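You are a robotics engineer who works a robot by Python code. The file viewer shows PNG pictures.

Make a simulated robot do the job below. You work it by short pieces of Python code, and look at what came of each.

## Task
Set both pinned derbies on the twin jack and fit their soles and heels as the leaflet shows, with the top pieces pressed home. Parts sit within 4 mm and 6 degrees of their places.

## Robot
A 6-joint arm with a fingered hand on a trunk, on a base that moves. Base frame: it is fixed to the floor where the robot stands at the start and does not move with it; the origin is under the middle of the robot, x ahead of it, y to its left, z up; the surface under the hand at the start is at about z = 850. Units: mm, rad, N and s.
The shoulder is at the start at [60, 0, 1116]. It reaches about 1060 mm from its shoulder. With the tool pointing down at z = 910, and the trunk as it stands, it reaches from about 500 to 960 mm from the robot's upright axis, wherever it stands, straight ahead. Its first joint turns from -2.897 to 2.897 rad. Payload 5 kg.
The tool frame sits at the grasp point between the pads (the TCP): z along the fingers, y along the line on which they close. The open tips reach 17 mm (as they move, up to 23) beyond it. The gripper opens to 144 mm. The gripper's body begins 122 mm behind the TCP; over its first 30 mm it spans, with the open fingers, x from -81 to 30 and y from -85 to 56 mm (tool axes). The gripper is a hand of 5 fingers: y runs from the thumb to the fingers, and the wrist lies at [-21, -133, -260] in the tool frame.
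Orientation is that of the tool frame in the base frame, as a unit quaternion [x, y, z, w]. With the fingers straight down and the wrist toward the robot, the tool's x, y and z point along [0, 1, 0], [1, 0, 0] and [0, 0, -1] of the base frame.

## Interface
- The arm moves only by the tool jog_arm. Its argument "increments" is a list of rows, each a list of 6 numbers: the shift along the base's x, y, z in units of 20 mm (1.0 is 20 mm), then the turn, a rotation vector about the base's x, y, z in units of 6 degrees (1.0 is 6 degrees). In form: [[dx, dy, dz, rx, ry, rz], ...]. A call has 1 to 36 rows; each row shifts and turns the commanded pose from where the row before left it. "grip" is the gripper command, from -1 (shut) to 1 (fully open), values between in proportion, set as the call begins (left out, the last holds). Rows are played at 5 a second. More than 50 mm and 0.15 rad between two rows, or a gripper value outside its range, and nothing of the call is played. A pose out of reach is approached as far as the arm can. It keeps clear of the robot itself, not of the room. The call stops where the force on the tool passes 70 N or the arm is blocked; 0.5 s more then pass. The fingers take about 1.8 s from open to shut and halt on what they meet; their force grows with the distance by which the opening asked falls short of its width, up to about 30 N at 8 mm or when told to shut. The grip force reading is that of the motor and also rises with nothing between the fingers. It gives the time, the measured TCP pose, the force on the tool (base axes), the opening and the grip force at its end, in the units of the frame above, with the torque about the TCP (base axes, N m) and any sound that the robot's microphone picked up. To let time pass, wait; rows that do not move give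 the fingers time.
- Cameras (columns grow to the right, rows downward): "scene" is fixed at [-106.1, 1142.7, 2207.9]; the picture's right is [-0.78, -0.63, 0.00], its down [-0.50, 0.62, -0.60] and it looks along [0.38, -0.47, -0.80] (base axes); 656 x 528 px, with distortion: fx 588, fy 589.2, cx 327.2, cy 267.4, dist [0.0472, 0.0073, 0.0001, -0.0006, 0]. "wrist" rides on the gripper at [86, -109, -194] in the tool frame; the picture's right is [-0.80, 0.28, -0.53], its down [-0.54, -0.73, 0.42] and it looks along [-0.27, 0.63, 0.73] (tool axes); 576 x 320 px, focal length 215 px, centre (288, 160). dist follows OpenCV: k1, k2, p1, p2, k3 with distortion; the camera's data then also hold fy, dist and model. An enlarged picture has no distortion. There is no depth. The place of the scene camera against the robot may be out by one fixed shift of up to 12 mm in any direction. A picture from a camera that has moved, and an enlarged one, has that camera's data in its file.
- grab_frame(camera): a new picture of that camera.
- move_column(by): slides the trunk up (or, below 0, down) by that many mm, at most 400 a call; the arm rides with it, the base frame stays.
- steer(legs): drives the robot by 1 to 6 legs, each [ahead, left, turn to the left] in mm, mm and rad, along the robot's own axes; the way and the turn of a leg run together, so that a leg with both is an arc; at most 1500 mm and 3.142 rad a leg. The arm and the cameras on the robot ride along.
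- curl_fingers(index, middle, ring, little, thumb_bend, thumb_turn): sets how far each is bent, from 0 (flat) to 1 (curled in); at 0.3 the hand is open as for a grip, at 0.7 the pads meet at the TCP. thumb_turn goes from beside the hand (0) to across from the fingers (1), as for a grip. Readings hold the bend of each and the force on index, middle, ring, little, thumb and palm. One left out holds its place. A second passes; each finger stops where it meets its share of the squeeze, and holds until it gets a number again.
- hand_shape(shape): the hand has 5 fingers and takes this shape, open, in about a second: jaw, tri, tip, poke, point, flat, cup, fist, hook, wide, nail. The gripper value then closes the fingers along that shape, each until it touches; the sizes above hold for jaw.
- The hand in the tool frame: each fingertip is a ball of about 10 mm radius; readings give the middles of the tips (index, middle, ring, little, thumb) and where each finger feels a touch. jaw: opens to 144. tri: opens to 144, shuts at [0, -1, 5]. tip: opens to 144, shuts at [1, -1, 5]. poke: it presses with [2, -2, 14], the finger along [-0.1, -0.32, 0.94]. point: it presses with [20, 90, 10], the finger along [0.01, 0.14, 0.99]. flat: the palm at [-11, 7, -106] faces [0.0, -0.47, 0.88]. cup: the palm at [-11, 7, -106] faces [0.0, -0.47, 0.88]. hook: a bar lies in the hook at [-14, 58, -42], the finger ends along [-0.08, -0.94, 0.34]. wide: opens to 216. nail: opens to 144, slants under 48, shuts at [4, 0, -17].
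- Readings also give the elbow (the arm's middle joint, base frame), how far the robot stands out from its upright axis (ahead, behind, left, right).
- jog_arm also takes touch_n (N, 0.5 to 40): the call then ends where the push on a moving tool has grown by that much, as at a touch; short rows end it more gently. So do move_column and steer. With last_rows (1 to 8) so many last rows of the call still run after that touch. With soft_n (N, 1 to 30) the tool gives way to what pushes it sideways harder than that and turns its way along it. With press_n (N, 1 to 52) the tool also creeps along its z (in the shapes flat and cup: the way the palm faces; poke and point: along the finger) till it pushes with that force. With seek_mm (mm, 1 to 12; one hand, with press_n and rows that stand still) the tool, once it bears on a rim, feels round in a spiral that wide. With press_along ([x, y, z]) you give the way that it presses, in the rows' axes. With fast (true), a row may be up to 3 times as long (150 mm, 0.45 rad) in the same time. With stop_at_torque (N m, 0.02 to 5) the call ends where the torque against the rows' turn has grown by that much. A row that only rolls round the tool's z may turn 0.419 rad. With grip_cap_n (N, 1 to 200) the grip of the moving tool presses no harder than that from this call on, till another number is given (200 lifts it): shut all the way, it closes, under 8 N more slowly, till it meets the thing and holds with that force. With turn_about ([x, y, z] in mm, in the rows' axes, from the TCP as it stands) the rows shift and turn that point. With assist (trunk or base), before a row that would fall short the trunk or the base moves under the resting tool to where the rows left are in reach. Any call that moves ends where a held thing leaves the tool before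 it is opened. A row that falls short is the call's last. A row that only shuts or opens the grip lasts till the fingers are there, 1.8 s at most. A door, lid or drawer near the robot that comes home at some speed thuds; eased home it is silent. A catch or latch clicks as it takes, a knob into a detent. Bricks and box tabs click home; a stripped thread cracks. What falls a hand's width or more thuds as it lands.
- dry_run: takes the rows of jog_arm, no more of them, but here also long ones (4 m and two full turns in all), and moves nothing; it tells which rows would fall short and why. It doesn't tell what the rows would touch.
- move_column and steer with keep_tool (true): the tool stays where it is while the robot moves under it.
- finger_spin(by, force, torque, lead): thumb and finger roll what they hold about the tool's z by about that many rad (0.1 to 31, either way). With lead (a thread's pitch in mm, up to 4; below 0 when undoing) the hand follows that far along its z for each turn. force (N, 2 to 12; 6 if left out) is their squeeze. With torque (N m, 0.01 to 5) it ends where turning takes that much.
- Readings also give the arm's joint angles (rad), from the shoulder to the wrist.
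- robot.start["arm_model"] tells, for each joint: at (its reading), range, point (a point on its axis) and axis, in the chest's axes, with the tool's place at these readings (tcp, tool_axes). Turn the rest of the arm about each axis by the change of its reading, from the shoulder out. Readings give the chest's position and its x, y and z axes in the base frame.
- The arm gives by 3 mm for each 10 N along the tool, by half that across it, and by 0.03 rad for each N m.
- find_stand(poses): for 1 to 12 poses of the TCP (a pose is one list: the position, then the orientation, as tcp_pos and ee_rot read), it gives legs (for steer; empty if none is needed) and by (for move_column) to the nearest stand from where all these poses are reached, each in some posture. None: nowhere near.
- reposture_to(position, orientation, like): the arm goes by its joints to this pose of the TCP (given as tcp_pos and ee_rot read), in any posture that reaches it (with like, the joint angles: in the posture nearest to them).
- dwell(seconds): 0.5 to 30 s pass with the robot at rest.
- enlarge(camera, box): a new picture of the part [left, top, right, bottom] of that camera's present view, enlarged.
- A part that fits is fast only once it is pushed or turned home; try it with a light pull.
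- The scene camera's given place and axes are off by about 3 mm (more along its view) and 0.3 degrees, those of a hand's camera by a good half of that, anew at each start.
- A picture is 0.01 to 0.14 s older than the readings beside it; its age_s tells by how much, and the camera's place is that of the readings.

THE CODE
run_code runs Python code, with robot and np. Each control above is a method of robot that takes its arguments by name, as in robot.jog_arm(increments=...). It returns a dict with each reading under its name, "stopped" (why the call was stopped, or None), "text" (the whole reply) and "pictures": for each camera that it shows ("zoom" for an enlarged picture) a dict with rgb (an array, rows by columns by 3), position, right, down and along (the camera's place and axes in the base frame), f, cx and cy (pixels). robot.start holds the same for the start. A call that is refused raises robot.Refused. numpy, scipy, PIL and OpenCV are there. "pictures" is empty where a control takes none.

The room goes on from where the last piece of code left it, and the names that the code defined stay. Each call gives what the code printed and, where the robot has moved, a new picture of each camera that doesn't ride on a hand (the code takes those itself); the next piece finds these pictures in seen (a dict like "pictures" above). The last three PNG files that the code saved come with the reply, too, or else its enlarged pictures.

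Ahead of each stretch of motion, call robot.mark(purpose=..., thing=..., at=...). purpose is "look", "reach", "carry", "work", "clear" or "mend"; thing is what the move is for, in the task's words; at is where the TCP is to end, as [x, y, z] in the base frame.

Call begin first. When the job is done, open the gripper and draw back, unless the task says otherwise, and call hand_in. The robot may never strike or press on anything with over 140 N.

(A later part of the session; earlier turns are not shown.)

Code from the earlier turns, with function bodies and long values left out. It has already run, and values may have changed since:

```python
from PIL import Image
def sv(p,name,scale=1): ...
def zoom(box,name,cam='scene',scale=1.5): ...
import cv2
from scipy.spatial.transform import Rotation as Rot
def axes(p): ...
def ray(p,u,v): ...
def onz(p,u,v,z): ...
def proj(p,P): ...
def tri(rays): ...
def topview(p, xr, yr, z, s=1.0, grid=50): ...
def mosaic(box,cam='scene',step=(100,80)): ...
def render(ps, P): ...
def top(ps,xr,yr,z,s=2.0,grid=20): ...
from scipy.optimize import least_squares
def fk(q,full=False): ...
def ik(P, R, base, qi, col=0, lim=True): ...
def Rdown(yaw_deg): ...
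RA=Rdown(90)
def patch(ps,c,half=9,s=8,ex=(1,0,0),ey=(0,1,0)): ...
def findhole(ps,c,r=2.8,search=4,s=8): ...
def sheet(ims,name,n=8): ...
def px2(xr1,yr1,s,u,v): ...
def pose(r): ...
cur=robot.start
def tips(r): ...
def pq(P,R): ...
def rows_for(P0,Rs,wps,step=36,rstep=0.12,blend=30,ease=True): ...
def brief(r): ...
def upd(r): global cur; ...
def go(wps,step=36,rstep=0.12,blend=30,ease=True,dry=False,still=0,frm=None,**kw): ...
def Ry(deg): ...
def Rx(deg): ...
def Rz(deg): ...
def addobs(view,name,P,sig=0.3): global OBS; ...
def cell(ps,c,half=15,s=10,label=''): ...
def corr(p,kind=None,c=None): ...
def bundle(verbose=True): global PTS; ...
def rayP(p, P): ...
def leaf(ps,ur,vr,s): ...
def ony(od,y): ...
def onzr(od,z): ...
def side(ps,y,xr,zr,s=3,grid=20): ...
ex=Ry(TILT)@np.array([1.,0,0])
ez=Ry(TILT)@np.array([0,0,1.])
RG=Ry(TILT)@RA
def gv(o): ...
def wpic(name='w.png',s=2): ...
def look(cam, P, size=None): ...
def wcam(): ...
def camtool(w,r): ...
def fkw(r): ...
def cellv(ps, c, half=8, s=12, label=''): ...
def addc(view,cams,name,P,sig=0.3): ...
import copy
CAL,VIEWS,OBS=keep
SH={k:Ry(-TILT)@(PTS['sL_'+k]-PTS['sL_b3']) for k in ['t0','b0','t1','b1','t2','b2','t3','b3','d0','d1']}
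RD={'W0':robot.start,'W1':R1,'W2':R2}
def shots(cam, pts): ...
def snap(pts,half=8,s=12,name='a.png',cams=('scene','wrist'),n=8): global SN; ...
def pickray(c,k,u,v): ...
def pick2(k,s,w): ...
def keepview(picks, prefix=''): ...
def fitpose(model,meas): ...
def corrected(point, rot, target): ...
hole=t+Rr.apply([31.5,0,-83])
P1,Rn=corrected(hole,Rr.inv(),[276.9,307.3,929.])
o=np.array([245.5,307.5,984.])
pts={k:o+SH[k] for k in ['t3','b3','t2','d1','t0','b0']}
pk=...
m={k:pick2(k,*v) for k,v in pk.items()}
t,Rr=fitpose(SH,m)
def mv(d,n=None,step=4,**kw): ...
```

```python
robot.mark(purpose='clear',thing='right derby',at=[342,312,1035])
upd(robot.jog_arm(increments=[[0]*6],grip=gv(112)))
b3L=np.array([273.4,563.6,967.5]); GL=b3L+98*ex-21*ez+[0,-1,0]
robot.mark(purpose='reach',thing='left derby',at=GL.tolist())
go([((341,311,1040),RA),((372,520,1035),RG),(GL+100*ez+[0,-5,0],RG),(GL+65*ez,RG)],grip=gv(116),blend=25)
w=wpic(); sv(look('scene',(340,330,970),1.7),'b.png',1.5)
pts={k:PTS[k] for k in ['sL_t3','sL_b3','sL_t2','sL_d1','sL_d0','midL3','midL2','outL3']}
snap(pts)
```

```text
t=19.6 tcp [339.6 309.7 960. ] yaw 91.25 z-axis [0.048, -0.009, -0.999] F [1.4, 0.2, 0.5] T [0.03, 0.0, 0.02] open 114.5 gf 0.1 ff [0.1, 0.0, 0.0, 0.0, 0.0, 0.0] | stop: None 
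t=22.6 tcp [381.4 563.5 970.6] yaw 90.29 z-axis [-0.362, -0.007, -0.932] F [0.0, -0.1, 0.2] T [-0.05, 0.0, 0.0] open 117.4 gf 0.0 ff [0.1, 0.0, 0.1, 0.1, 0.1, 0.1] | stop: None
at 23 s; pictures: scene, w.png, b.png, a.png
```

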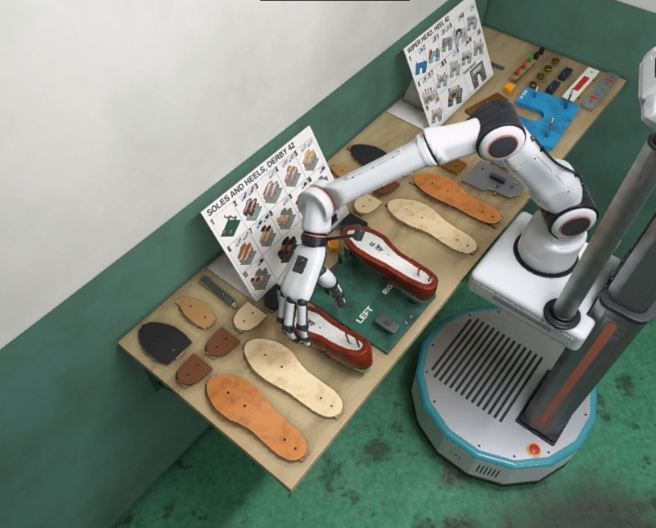

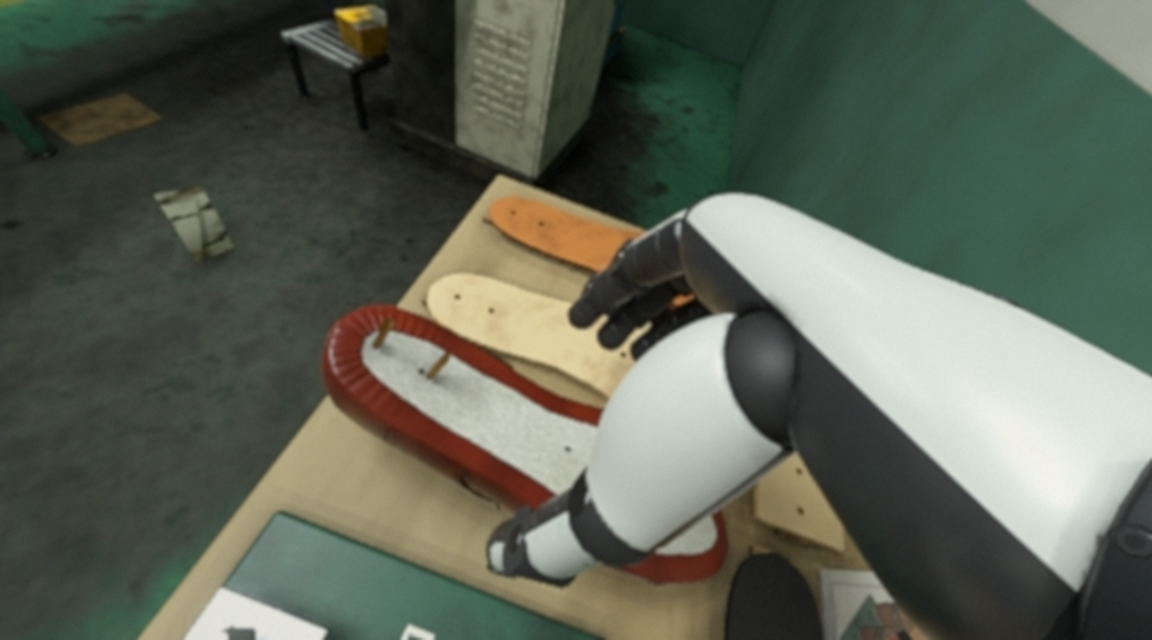

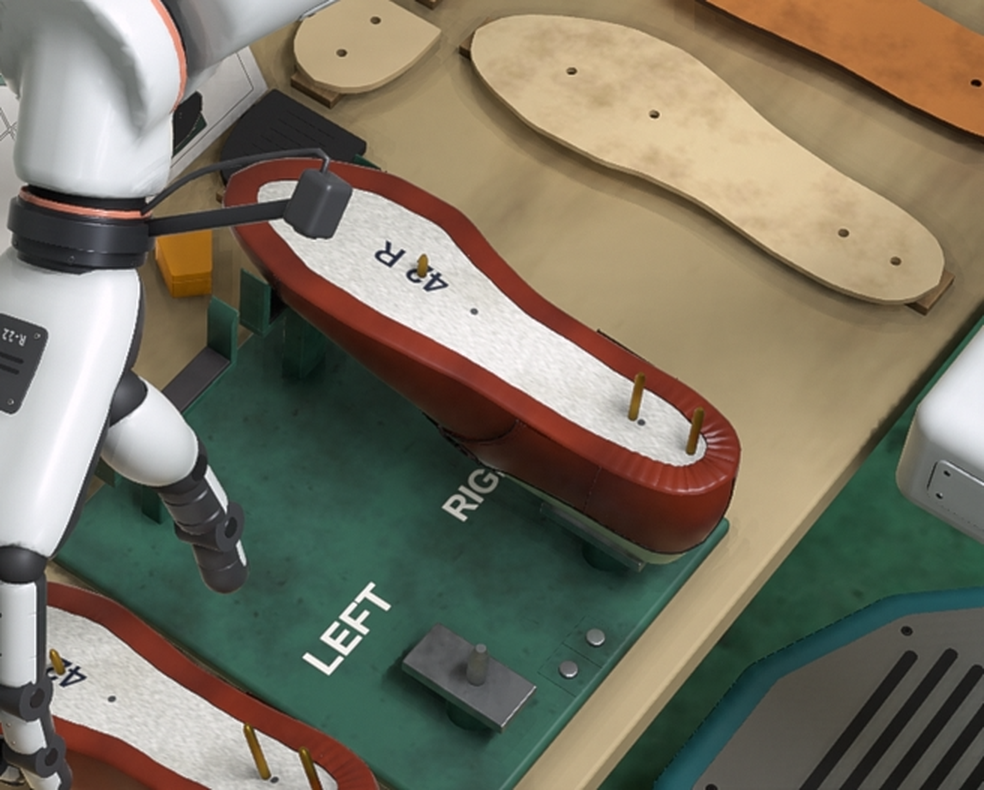

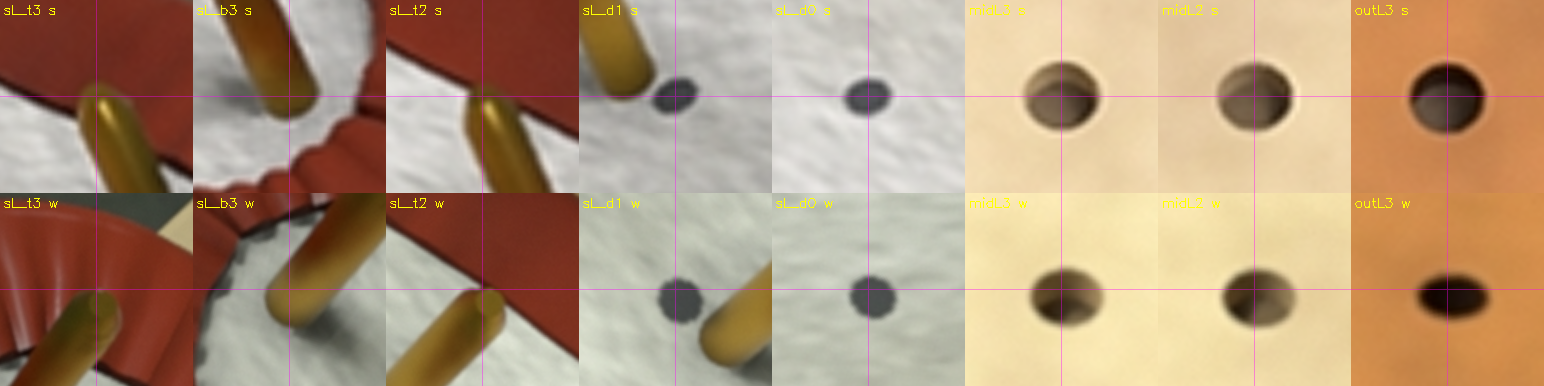

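```python
keepview({'sL_t3':(None,(103,303)),'sL_b3':(None,(294,298)),'sL_t2':(None,(489,301)),'sL_d1':(None,(680,300)),'sL_d0':(None,(873,297)),'midL3':(None,(1067,297)),'midL2':(None,(1259,297)),'outL3':(None,(1453,297))})
def hyptest():
    global CAL,VIEWS,OBS
    keep=(copy.deepcopy(CAL),dict(VIEWS),list(OBS))
    for v,r in RD.items():
        p=VIEWS[v][0]; P,R=pose(r); d=P+R@np.array([86.4,-108.6,-194])-p['position']; print(v,d, fkw(r)[0]+R@np.array([86.3,-108.2,-193.5])-p['position'])
        q=dict(p); q['position']=p['position']+d; VIEWS[v]=[q]
        OBS=[(a,b,c+d if a==v else c,s) for a,b,c,s in OBS]
    bundle(False); print(PTS['crL0'],PTS['jLtip']-PTS['jRtip'],PTS['jRtip'],PTS['sR_b3'])
    CAL,VIEWS,OBS=keep; bundle(False); print(PTS['crL0'],PTS['jLtip']-PTS['jRtip'],PTS['jRtip'],PTS['sR_b3'])
hyptest()
```

```text
W0 [ 1.42 -0.65 -0.6 ] [ 0.63 -0.34  0.2 ]
W1 [-0.37 -0.06 -1.37] [-0.4  -0.07 -0.2 ]
W2 [ 0.5  -2.11  0.46] [-0.19 -0.14  0.09]
W3 [ 0.37 -0.48 -0.5 ] [ 0.16 -0.35  0.45]
W4 [ 0.62 -0.11  0.28] [0.52 1.5  1.31]
W5 [-1.54 -1.75  0.47] [-2.04 -2.64  2.32]
S [ 2.81  7.33 -2.09  2.33  0.78 -0.27] [1.37 1.64 2.37 1.21 0.9  0.98]
W [ 4.57  0.3  -1.87  1.    0.81  3.98] [0.48 0.61 0.56 0.87 0.86 0.8 ]
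views [[-0.02 -0.02  0.03 -0.11  0.04  0.16]
 [-0.    0.09 -0.03  0.15 -0.02 -0.15]
 [ 0.03 -0.13  0.07 -0.3   0.09 -0.01]
 [-0.06  0.13 -0.14  0.33  0.11  0.09]
 [-0.01 -0.01  0.01 -0.03  0.03 -0.01]
 [ 0.09 -0.06  0.04 -0.02 -0.25 -0.02]]
rms 0.3661181208474654 []
[590.08 611.2  866.97] [ -0.32 120.46   0.02] [277.33 305.58 922.02] [274.05 167.93 967.22]
S [ 3.03  8.73 -4.24  2.1  -0.17 -3.94] [1.37 1.67 2.39 1.24 0.91 1.  ]
W [ 1.44  1.87 -0.18  1.33 -2.83  1.01] [0.48 0.63 0.57 0.89 0.87 0.79]
views [[ 0.1  -0.05  0.01 -0.13 -0.48 -0.07]
 [-0.33  0.13  0.03  0.46  1.34  0.01]
 [ 0.05 -0.01 -0.03 -0.15 -0.17  0.06]
 [-0.01 -0.01 -0.04 -0.01 -0.02  0.01]
 [ 0.09  0.03  0.05  0.02 -0.11  0.  ]
 [ 0.01 -0.07 -0.02 -0.12 -0.02 -0.  ]]
rms 0.35005659066002237 []
[590.2  611.05 865.08] [  0.13 120.42  -0.11] [276.31 306.43 919.65] [272.42 169.06 964.97]
at 23 s; pictures: none, as the robot has not moved
```

```python
import inspect
def bundle(verbose=False):
    global PTS
    cnt={}
    for o in OBS: cnt[o[1]]=cnt.get(o[1],0)+1
    names=sorted(n for n in cnt if cnt[n]>=2); ni={n:i for i,n in enumerate(names)}
    vs=[v for v in VIEWS if v[0]!='S']; allv=list(VIEWS)
    ob=[o for o in OBS if o[1] in ni]
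    D=np.array([axes(VIEWS[o[0]][0])@(o[2]-VIEWS[o[0]][0]['position']) for o in ob]); D/=np.linalg.norm(D,axis=1)[:,None]
    vi=np.array([allv.index(o[0]) for o in ob]); pi=np.array([ni[o[1]] for o in ob]); sg_=np.array([o[3] for o in ob])
    def solve(x):
        Os=[];As=[]
        for v in allv:
            c=x[:6] if v[0]=='S' else x[6:12]+x[12+6*vs.index(v):18+6*vs.index(v)]
            q=corr(VIEWS[v][0],'S' if v[0]=='S' else 'W',c); Os.append(q['position']);As.append([q['right'],q['down'],q['along']])
        O=np.array(Os)[vi]; d=np.einsum('nij,ni->nj',np.array(As)[vi],D)
        Mx=(np.eye(3)-d[:,:,None]*d[:,None,:])/sg_[:,None,None]**2
        A=np.zeros((len(names),3,3));b=np.zeros((len(names),3)); np.add.at(A,pi,Mx);np.add.at(b,pi,np.einsum('nij,nj->ni',Mx,O))
        P=np.linalg.solve(A,b[...,None])[...,0]
        return P,np.cross(P[pi]-O,d)/sg_[:,None]
    sg=np.r_[8,8,8,5,5,5,2,2,2,3,3,3,np.tile([0.5,0.5,0.5,0.8,0.8,0.8],len(vs))]
    s=least_squares(lambda x:np.r_[solve(x)[1].ravel(),x/sg],np.r_[CAL['S'],CAL['W'],np.zeros(6*len(vs))],loss='soft_l1',f_scale=2)
    CAL['S']=s.x[:6];CAL['W']=s.x[6:12]; P,res=solve(s.x); PTS={n:P[ni[n]] for n in names}
    print('S',CAL['S'],'W',CAL['W']); print('views',s.x[12:].reshape(-1,6)[-4:])
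    e=np.linalg.norm(res,axis=1); print('rms',np.sqrt((e**2).mean()),[(o[1],o[0],round(x*o[3],2)) for o,x in zip(ob,e) if x>1.8])
bundle(); print({k:PTS[k] for k in ['sL_b3','jLtip','jRtip','crL0','crR0','4_b3']})
GL=PTS['sL_b3']+99*ex-21*ez+[0,-1,0]; print(GL)
go([(GL,RG)],step=25)
upd(robot.jog_arm(increments=[[0]*6],grip=-1)); print(cur['fingertips'],cur['touch'])
```

```text
S [ 2.56  8.91 -2.9   2.66  0.1  -3.12] W [ 1.55  1.48 -0.27  1.44 -2.03  1.52]
views [[ 0.19  0.07 -0.1  -0.04 -0.17  0.03]
 [ 0.05 -0.12 -0.22 -0.07 -0.13  0.02]
 [ 0.23  0.04  0.32 -0.04 -0.06 -0.01]
 [-0.03 -0.19 -0.13  0.04 -0.07  0.07]]
rms 0.27744450248905395 []
{'sL_b3': array([272.75, 563.26, 964.66]), 'jLtip': array([276.11, 427.13, 919.51]), 'jRtip': array([276.04, 306.69, 919.63]), 'crL0': array([590.1 , 611.63, 864.59]), 'crR0': array([589.05,  80.49, 865.41]), '4_b3': array([244.27, 305.38, 977.08])}
[358.13 562.26 910.32]
t=23.8 tcp [357.1 561.2 911.2] yaw 89.75 z-axis [-0.354, 0.003, -0.935] F [0.6, -0.9, 0.2] T [0.02, -0.03, -0.03] open 117.4 gf 0.0 ff [0.1, 0.1, 0.1, 0.0, 0.1, 0.0] | stop: None 
t=26.3 tcp [356.8 562.7 910.8] yaw 89.94 z-axis [-0.352, 0.006, -0.936] F [-0.5, 1.5, 0.4] T [0.01, 0.0, 0.06] open 65.5 gf 26.1 ff [1.0, 0.6, 0.9, 0.0, 1.0, 0.0] | stop: None 
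[[9.1, 38.8, 5.6], [-16.1, 40.1, 4.6], [-39.2, 43.4, 0.1], [-59.2, 52.3, -16.5], [0.1, -49.3, 4.9]] [[10.4, 29.9, 4.6], [-16.3, 30.9, 3.8], [-41.0, 34.1, -2.0], None, [-2.5, -38.7, 3.3]]
at 26 s; pictures: scene
```

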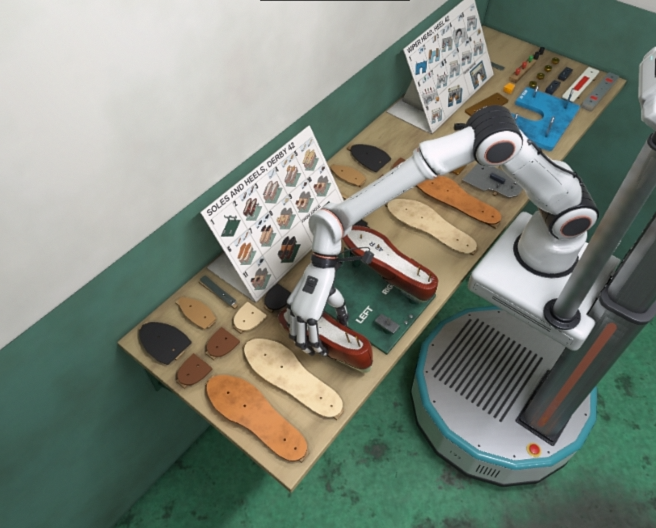

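```python
upd(robot.dwell(seconds=0.6)); print(cur['fingertips'],cur['touch'])
```

```text
t=26.9 tcp [356.9 562.4 910.3] yaw 90.05 z-axis [-0.352, 0.006, -0.936] F [0.2, 0.7, 0.4] T [0.0, -0.01, 0.1] open 60.0 gf 30.1 ff [14.4, 8.9, 3.9, 0.6, 27.4, 0.0] | stop: None 
[[8.8, 36.8, 5.7], [-16.0, 38.9, 5.7], [-39.7, 42.9, -0.6], [-60.6, 50.2, -16.8], [1.1, -44.9, 4.0]] [[7.6, 29.9, 3.7], [-16.8, 31.3, 4.9], [-40.9, 34.2, -0.2], [-63.9, 43.5, -27.7], [0.5, -37.9, 3.7]]
at 27 s; pictures: scene
```

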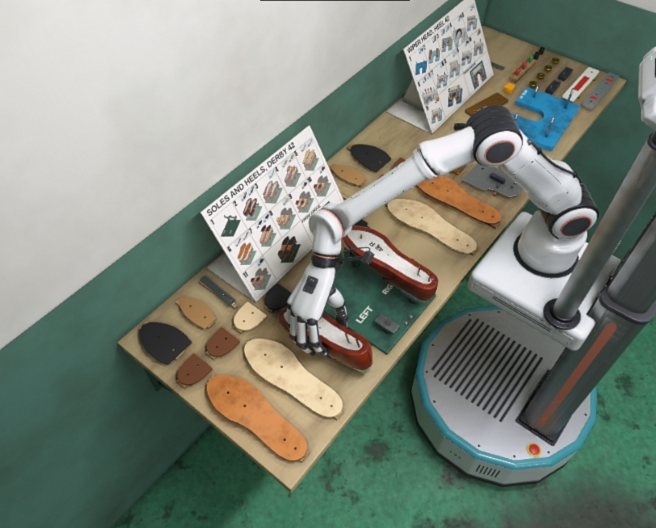

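```python
robot.mark(purpose='carry',thing='left derby',at=[343,428,956])
Rp=Rz(1)@Ry(-1.5)@RA
go([((355,562,946),Ry(15)@RA),((347,545,1016),Rp),((343,442,1020),Rp),((343,429,1000),Rp)],step=26,rstep=0.08,blend=25,still=2)
print(cur['mean force'])
o=np.array([245,427,1022.])
pts={k:o+SH[k] for k in ['t3','b3','t2','d1','t0','b0']}; pts['pL1']=PTS['pL1'];pts['pL3']=PTS['pL3']
snap(pts)
```

```text
t=29.8 tcp [ 341.5  429.7 1000.3] yaw 90.91 z-axis [0.024, -0.004, -1.0] F [0.2, -0.7, -8.9] T [-0.01, 0.12, 0.01] open 58.1 gf 30.3 ff [14.9, 8.7, 3.3, 2.2, 29.1, 0.0] | stop: None 
[-0.02, -0.38, -8.67]
at 30 s; pictures: scene, a.png
```

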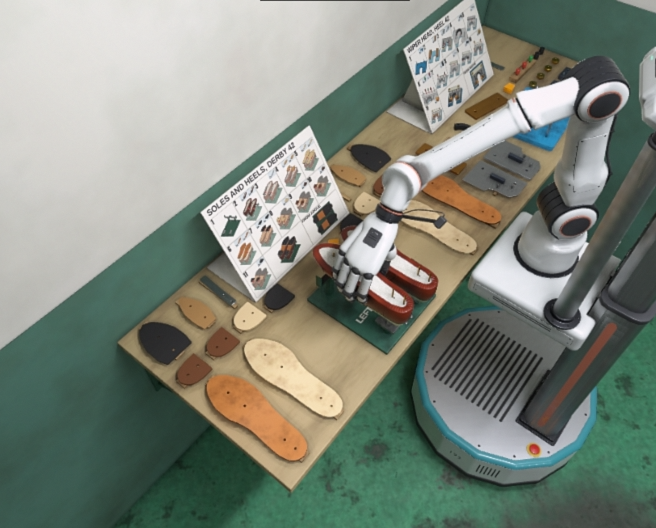

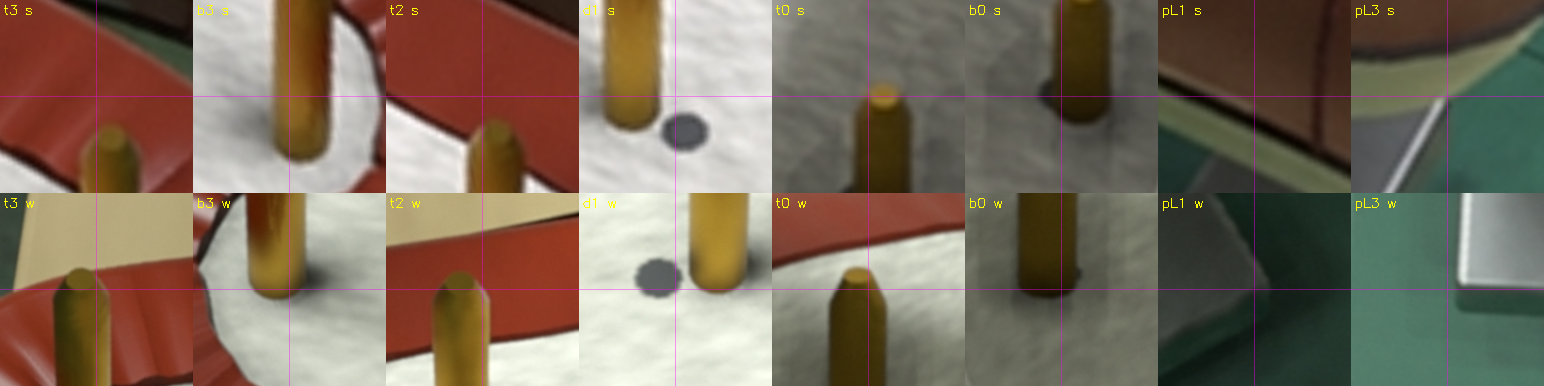

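```python
pk={'t3':((111,136),(81,280)),'b3':((302,140),(276,276)),'t2':((496,131),(460,283)),'d1':((685,131),(658,277)),'t0':((884,96),(857,275)),'b0':((1081,104),(1047,283))}
m={k:pick2(k,*v) for k,v in pk.items()}
t,Rr=fitpose(SH,m)
pk['pL1']=((1255,96),(1269,285));pk['pL3']=((1446,97),(1459,286))
pick2('pL3',*pk['pL3']);print(PTS['pL3'])
keepview(pk)
hole=t+Rr.apply([31.6,0,-85]); print(hole,PTS['jLtip'])
```

```text
t3 [ 243.22  428.79 1054.58] [0.44, 0.44]
b3 [ 243.2   429.34 1019.89] [0.48, 0.48]
t2 [ 276.28  428.63 1054.79] [0.4, 0.4]
d1 [ 271.31  429.15 1020.22] [0.44, 0.44]
t0 [ 458.7   427.78 1047.97] [0.26, 0.26]
b0 [ 458.85  427.95 1032.73] [0.33, 0.33]
fit t [ 243.43  429.31 1020.18] rot deg [ 0.34 -0.97 -0.5 ] res [0.25 0.37 0.28 0.14 0.34 0.57]
pL3 [251.03 412.59 891.86] [0.48, 0.48]
[250.5  412.41 891.98]
[276.46 429.52 935.72] [276.11 427.13 919.51]
at 30 s; pictures: none, as the robot has not moved
```

```python
rot=Rot.from_rotvec([0,-0.6,0],degrees=True)*Rr.inv()
P1,Rn=corrected(hole,rot,[276.5,427.3,924.])
go([(P1,Rn),(P1-[0,0,36],Rn)],step=4,blend=3,ease=False,touch_n=8)
mv([0,0,-3],step=1.5,still=2); print(cur.get('mean force'))
o=np.array([244.5,427,977.])
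pts={k:o+SH[k] for k in ['t3','b3','t2','d1','t0','b0']}
snap(pts)
```

```text
t=33.1 tcp [342.7 427.6 957.7] yaw 91.60 z-axis [0.024, -0.006, -1.0] F [-0.4, -0.7, -6.0] T [-0.05, 0.03, 0.02] open 57.4 gf 30.1 ff [15.4, 8.7, 4.2, 2.2, 30.8, 0.0] | stop: stopped in row 13: the force on the tool changed by as much as was asked; the commanded pose now lies on the row's line, as far along as the tool got 
t=34.0 tcp [342.6 427.2 957.4] yaw 91.48 z-axis [0.026, -0.006, -1.0] F [-1.6, 0.0, 1.2] T [0.0, -0.03, -0.05] open 57.6 gf 29.2 ff [15.5, 8.9, 4.4, 2.3, 31.0, 0.0] | stop: None 
[-1.2, 0.21, 1.02]
at 34 s; pictures: scene, a.png
```

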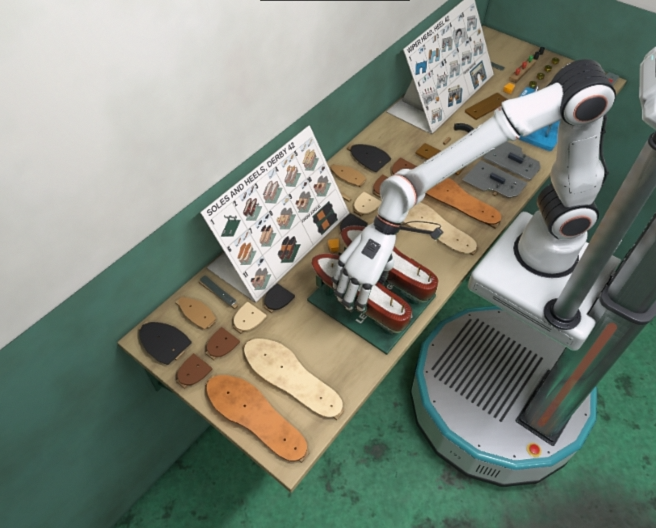

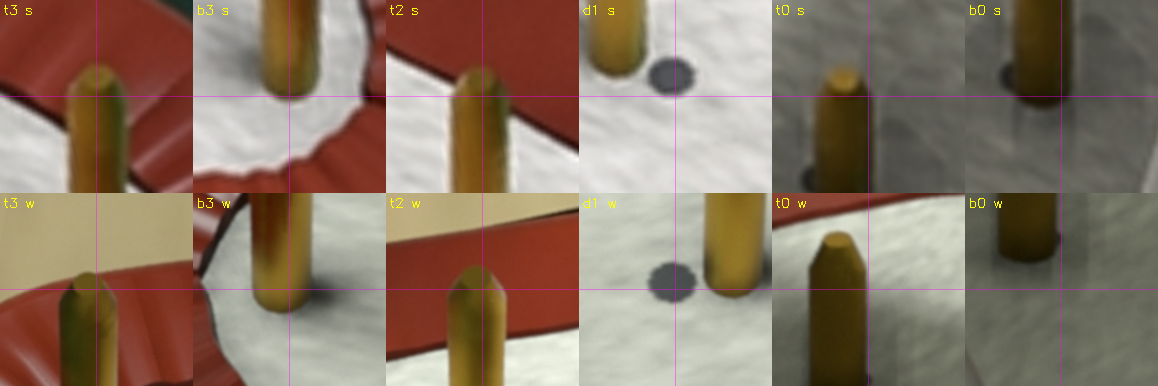

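```python
pk={'t3':((98,78),(87,284)),'b3':((290,79),(281,290)),'t2':((481,77),(476,279)),'d1':((671,76),(672,282)),'t0':((843,79),(838,239)),'b0':((1042,86),(1027,248))}
m={k:pick2(k,*v) for k,v in pk.items()}
t,Rr=fitpose(SH,m); keepview(pk)
def handview(xt=19,name='a.png',s=4):
    P,R=pose(cur); z=corr([look('scene',P+R@np.array([0,0,-70]),1.5)])
    Y,Z=np.meshgrid(110-np.arange(240*s)/s,-200+np.arange(230*s)/s)
    im=render(z,P+np.stack([np.full(Y.shape,xt),Y,Z],-1)@R.T); ov=im.copy();tx=[]
    for y in range(-120,111,20): c=int((110-y)*s); cv2.line(ov,(c,0),(c,im.shape[0]),(0,255,255),1); tx.append((str(y),(c+2,12)))
    for zz in range(-200,30,20): r=int((zz+200)*s); cv2.line(ov,(0,r),(im.shape[1],r),(0,255,255),1); tx.append((str(zz),(2,r-2)))
    im=cv2.addWeighted(im,0.75,ov,0.25,0)
    for t_,q in tx: cv2.putText(im,t_,q,0,0.4,(255,255,0),1)
    Image.fromarray(im).save(name)
handview()
MF=mosaic([440,30,560,130])
Image.fromarray(top(corr(MF),(440,830),(-1030,-640),853,3)).save('b.png')
```

```text
t3 [ 244.36  425.98 1013.08] [0.4, 0.4]
b3 [244.35 426.14 978.35] [0.43, 0.43]
t2 [ 277.49  426.43 1013.12] [0.44, 0.44]
d1 [272.45 426.68 978.5 ] [0.46, 0.46]
t0 [ 460.41  430.22 1005.09] [0.38, 0.38]
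b0 [460.37 430.3  989.92] [0.41, 0.41]
fit t [244.64 426.14 978.65] rot deg [-0.07 -0.62  0.94] res [0.11 0.42 0.15 0.11 0.6  0.33]
at 34 s; pictures: a.png, b.png
```

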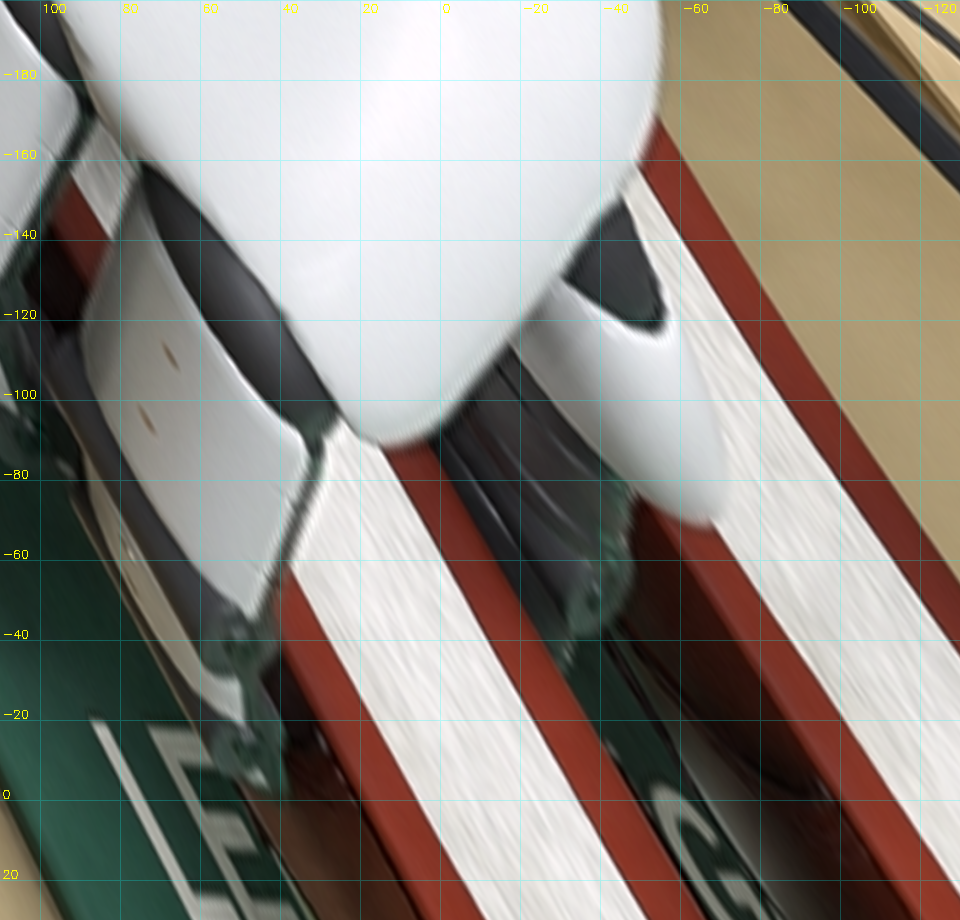

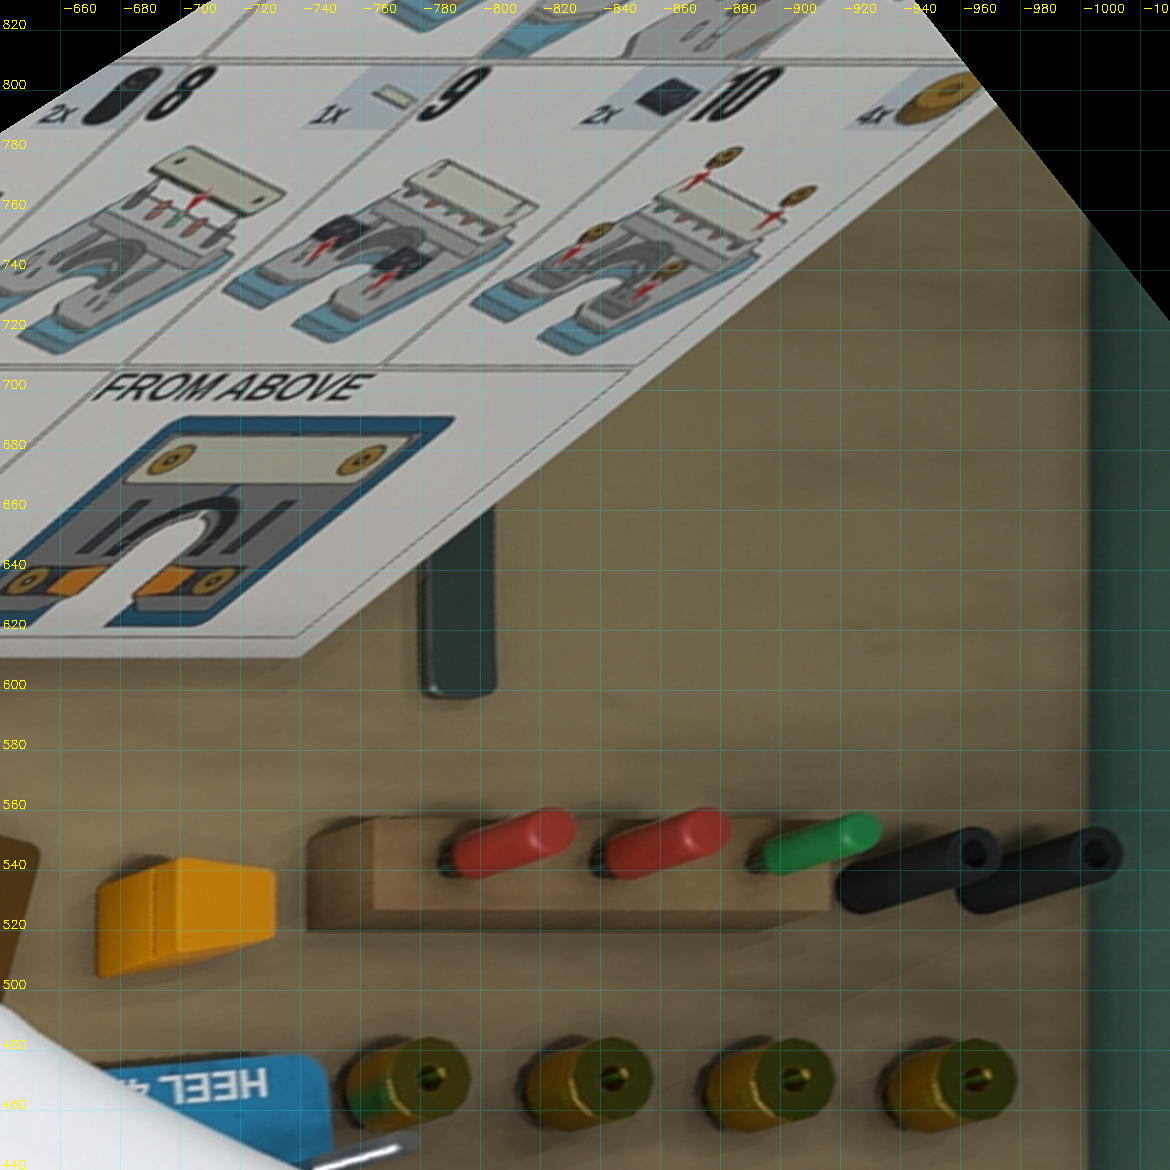

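```python
robot.mark(purpose='carry',thing='left derby',at=[343,426,957])
P,R=pose(cur); peg=np.array([276.3,426.6,P[2]]); rz=Rot.from_euler('z',-1.15,degrees=True)
Pn=peg+rz.apply(P-peg)
go([(P+[0,0,3],R),(Pn+[0,0,3],rz.as_matrix()@R),(Pn,rz.as_matrix()@R)],step=1.6,rstep=0.012,blend=0.5,ease=False)
robot.mark(purpose='clear',thing='left derby',at=[360,400,1090])
upd(robot.jog_arm(increments=[[0]*6],grip=gv(90)))
o=np.array([244.5,426.5,978.])
pts={k:o+SH[k] for k in ['t3','b3','t2','d1','t0','b0']}
snap(pts)
P,R=pose(cur); Wc=P+R@np.array([-21,-133,-260.])
z=corr(look('scene',Wc,1.8)); im=z['rgb'].copy(); u,v=proj(z,Wc)[0]; d=np.linalg.norm(Wc-z['position'])
for rr in (40,60,80): cv2.circle(im,(int(u),int(v)),int(rr*z['f']/d),(255,0,0),1)
Image.fromarray(im).resize((984,790)).save('b.png'); print(cur['joint angles'])
```

```text
t=35.4 tcp [342.  426.4 958.1] yaw 90.22 z-axis [0.028, -0.01, -1.0] F [-1.8, -2.0, 1.2] T [-0.23, 0.05, -0.03] open 57.6 gf 29.7 ff [15.0, 8.3, 4.1, 2.2, 32.2, 0.0] | stop: None 
t=37.8 tcp [341.7 426.4 958.6] yaw 90.11 z-axis [0.03, -0.004, -1.0] F [-0.2, 0.9, 0.1] T [0.02, -0.01, 0.01] open 90.9 gf 0.1 ff [0.0, 0.0, 0.0, 0.0, 0.0, 0.0] | stop: None 
[-0.78, 0.122, 0.0, 2.169, 0.756, 0.628, -1.696]
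at 38 s; pictures: scene, a.png, b.png
```

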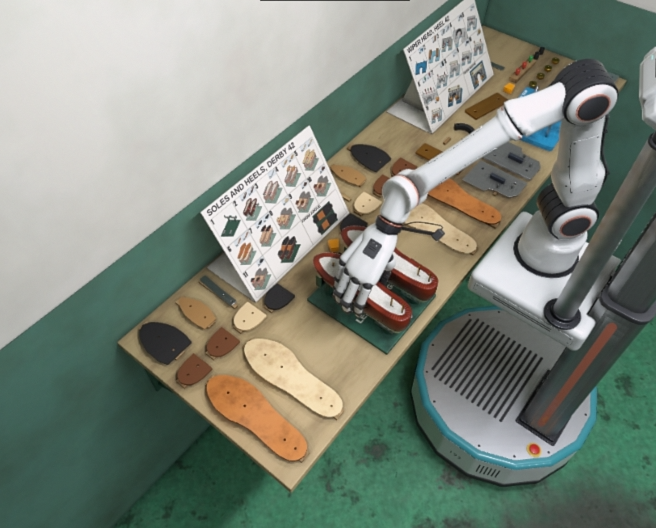

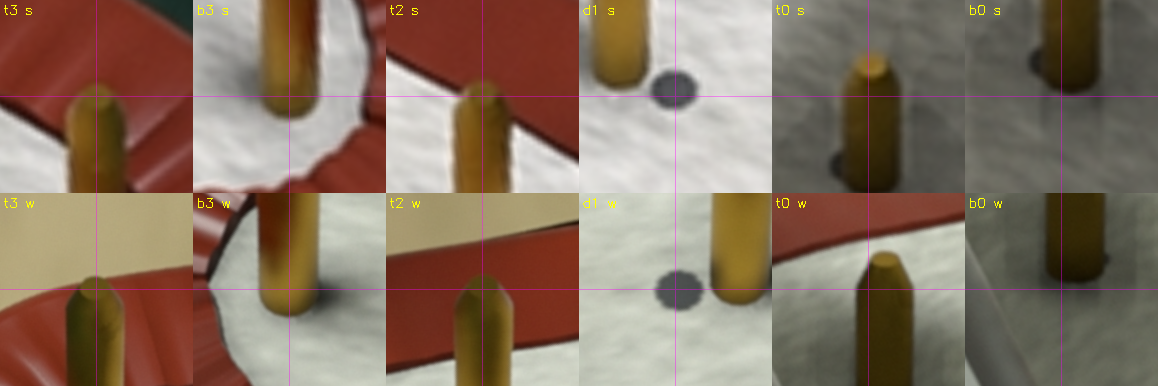

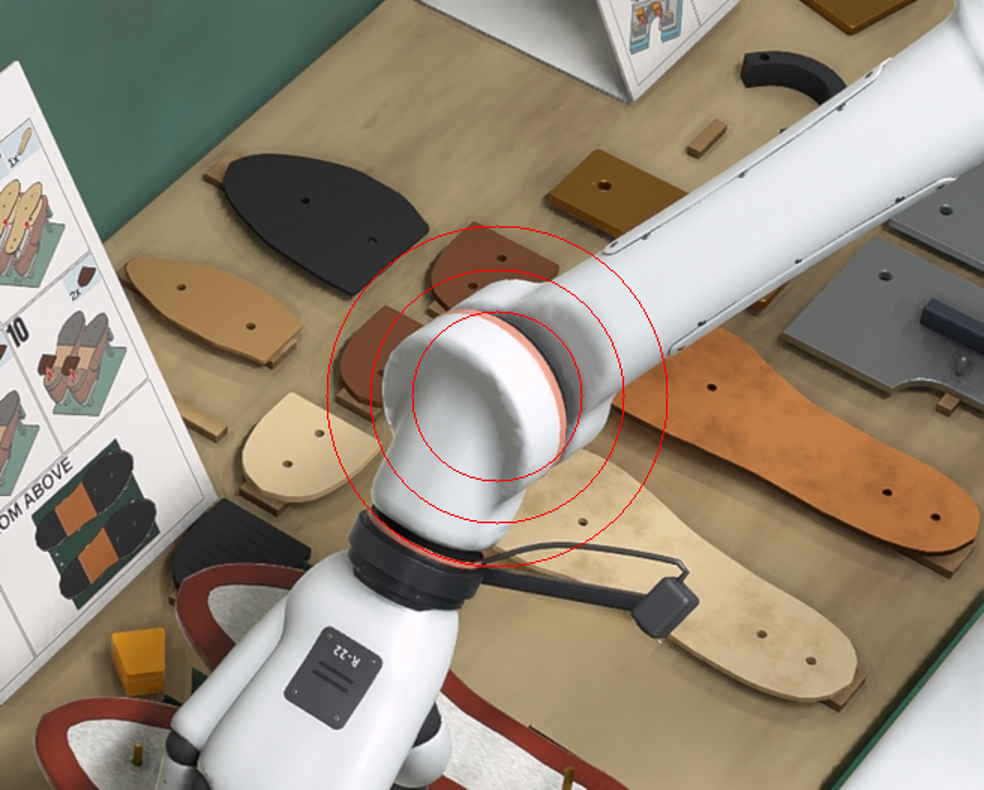

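```python
pk={'t3':((97,96),(95,288)),'b3':((289,98),(287,294)),'t2':((482,92),(484,286)),'d1':((674,90),(679,290)),'t0':((871,64),(885,259)),'b0':((1071,74),(1075,268))}
mL={k:pick2(k,*v) for k,v in pk.items()}
t,Rr=fitpose(SH,mL); keepview(pk); bundle()
for base in [(-30,-560,0),(-30,-620,0),(-10,-640,0)]:
    for nm,P,R in [('A',(690,-793,858),RA),('A hi',(600,-800,1100),RA),('A2',(640,-793,858),RA),('y0',(660,-793,858),Rdown(0))]:
        q,e=ik(P,R,base,[0,0.3,0,1.9,0.4,1.2,-2.2] if R is RA else [0,0.5,0,1.5,0,0.8,-0.5]); print(base,nm,q,round(e,1))
RB=Rdown(-90)
for base in [(-60,50,0),(-30,340,0),(-30,430,0),(-60,250,0)]:
    for nm,P,R in [('B L',(290,427,1020),RB),('B R',(290,307,1020),RB),('B shank',(700,620,862),RB),('B hi',(450,400,1100),RB)]:
        q,e=ik(P,R,base,[0,0.3,0,1.9,-1.2,1.2,2.2]); print(base,nm,q,round(e,1))
```

```text
t3 [ 244.53  426.24 1012.46] [0.01, 0.01]
b3 [244.45 426.35 977.49] [0.11, 0.11]
t2 [ 277.75  426.2  1012.45] [0.05, 0.05]
d1 [272.61 426.28 977.71] [0.01, 0.01]
t0 [ 460.65  425.83 1004.73] [0.11, 0.11]
b0 [460.56 425.93 989.44] [0.26, 0.26]
fit t [244.84 426.34 977.9 ] rot deg [-0.32 -0.7  -0.29] res [0.19 0.57 0.23 0.09 0.67 0.38]
S [ 2.54  8.83 -3.19  2.49  0.15 -3.27] W [ 1.64  1.43 -0.3   1.41 -2.11  1.46]
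views [[-0.05 -0.13 -0.15  0.08 -0.06  0.08]
 [-0.6  -0.4  -0.24 -0.26  0.35 -0.14]
 [ 0.72  0.28 -0.01  0.18 -0.36  0.02]
 [-0.02 -0.08  0.25 -0.09  0.06 -0.01]]
rms 0.27322294481104387 []
(-30, -560, 0) A [ 0.49  1.46  0.    0.21 -0.22  2.22 -2.82] 2.7
(-30, -560, 0) A hi [ 0.56  0.83  0.    0.76 -0.35  2.41 -2.96] 0.0
(-30, -560, 0) A2 [ 0.52  1.11  0.    0.86 -0.05  1.87 -2.81] 0.0
(-30, -560, 0) y0 [ 0.47  0.62  0.    1.73  0.87  0.39 -1.43] 0.0
(-30, -620, 0) A [ 0.42  1.19  0.    0.7  -0.02  1.89 -2.7 ] 0.0
(-30, -620, 0) A hi [ 0.49  0.69  0.    0.99 -0.21  2.21 -2.81] 0.0
(-30, -620, 0) A2 [ 0.45  1.    0.    1.06  0.05  1.72 -2.73] 0.0
(-30, -620, 0) y0 [ 0.37  0.57  0.    1.82  0.95  0.3  -1.39] 0.0
(-10, -640, 0) A [ 0.41  1.07  0.    0.93  0.05  1.75 -2.68] 0.0
(-10, -640, 0) A hi [ 0.47  0.59  0.    1.15 -0.16  2.12 -2.78] 0.0
(-10, -640, 0) A2 [ 0.44  0.91  0.    1.21  0.1   1.63 -2.72] 0.0
(-10, -640, 0) y0 [ 0.35  0.52  0.    1.92  1.09  0.26 -1.49] 0.0
(-60, 50, 0) B L [-1.09  0.45  0.    1.55 -1.02  2.13  1.97] 0.0
(-60, 50, 0) B R [-0.97  0.18  0.    1.93 -0.97  1.94  2.01] 0.0
(-60, 50, 0) B shank [-0.81  1.44  0.    0.21 -1.11  1.96  1.7 ] 151.1
(-60, 50, 0) B hi [-0.85  0.61  0.    1.11 -1.38  2.45  1.43] 0.0
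(-30, 340, 0) B L [-0.75 -0.22  0.    2.37 -1.01  1.79  1.92] 0.0
(-30, 340, 0) B R [-0.41 -0.44  0.    2.54 -1.09  1.64  1.71] 0.0
(-30, 340, 0) B shank [-0.57  1.45  0.    0.21 -1.4   2.3   1.25] 0.9
(-30, 340, 0) B hi [-0.46  0.02  0.    1.92 -1.16  1.86  1.55] 0.0
(-30, 430, 0) B L [-0.51 -0.4   0.    2.51 -1.08  1.69  1.77] 0.0
(-30, 430, 0) B R [-0.05 -0.49  0.    2.57 -1.11  1.44  1.5 ] 6.3
(-30, 430, 0) B shank [-0.47  1.09  0.    0.88 -1.14  1.82  1.6 ] 0.0
(-30, 430, 0) B hi [-0.26 -0.07  0.    2.01 -1.15  1.71  1.47] 0.0
(-60, 250, 0) B L [-0.86  0.02  0.    2.13 -0.99  1.84  1.98] 0.0
(-60, 250, 0) B R [-0.62 -0.21  0.    2.36 -1.04  1.72  1.86] 0.0
(-60, 250, 0) B shank [-0.64  1.45  0.    0.21 -1.29  2.17  1.41] 55.6
(-60, 250, 0) B hi [-0.59  0.21  0.    1.68 -1.19  2.    1.57] 0.0
at 38 s; pictures: none, as the robot has not moved
```

```python
robot.mark(purpose='reach',thing='stray shank',at=[662,-797,860])
wp=[((343,424,1060),RA),((360,300,1105),Rdown(86)),((385,-80,1110),Rdown(68))]
go(wp,dry=True); go(wp,step=42,blend=45)
w=wpic()
W8=mosaic([60,60,400,320],'wrist'); VIEWS['W8a']=W8; RD['W8a']=cur; cW8=corr(W8)
M1=mosaic([290,140,510,340]); cS=corr(M1)
Image.fromarray(top(cW8,(210,830),(-200,480),865,1.7)).save('a.png')
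Image.fromarray(top(cS,(210,830),(-200,480),865,1.7)).save('b.png')
```

```text
19 every row is in reach
fingertips at the last pose, as now bent (base frame): [[398.0, -26.0, 1100.0], [421.0, -35.0, 1100.0], [443.0, -43.0, 1105.0], [464.0, -48.0, 1123.0], [364.0, -133.0, 1103.0]]
t=41.4 tcp [ 385.2  -80.9 1107. ] yaw 67.85 z-axis [-0.007, 0.004, -1.0] F [0.5, -0.1, -0.1] T [-0.02, 0.0, 0.0] open 91.0 gf 0.1 ff [0.0, 0.0, 0.0, 0.0, 0.0, 0.0] | stop: None
at 41 s; pictures: scene, w.png, a.png, b.png
```

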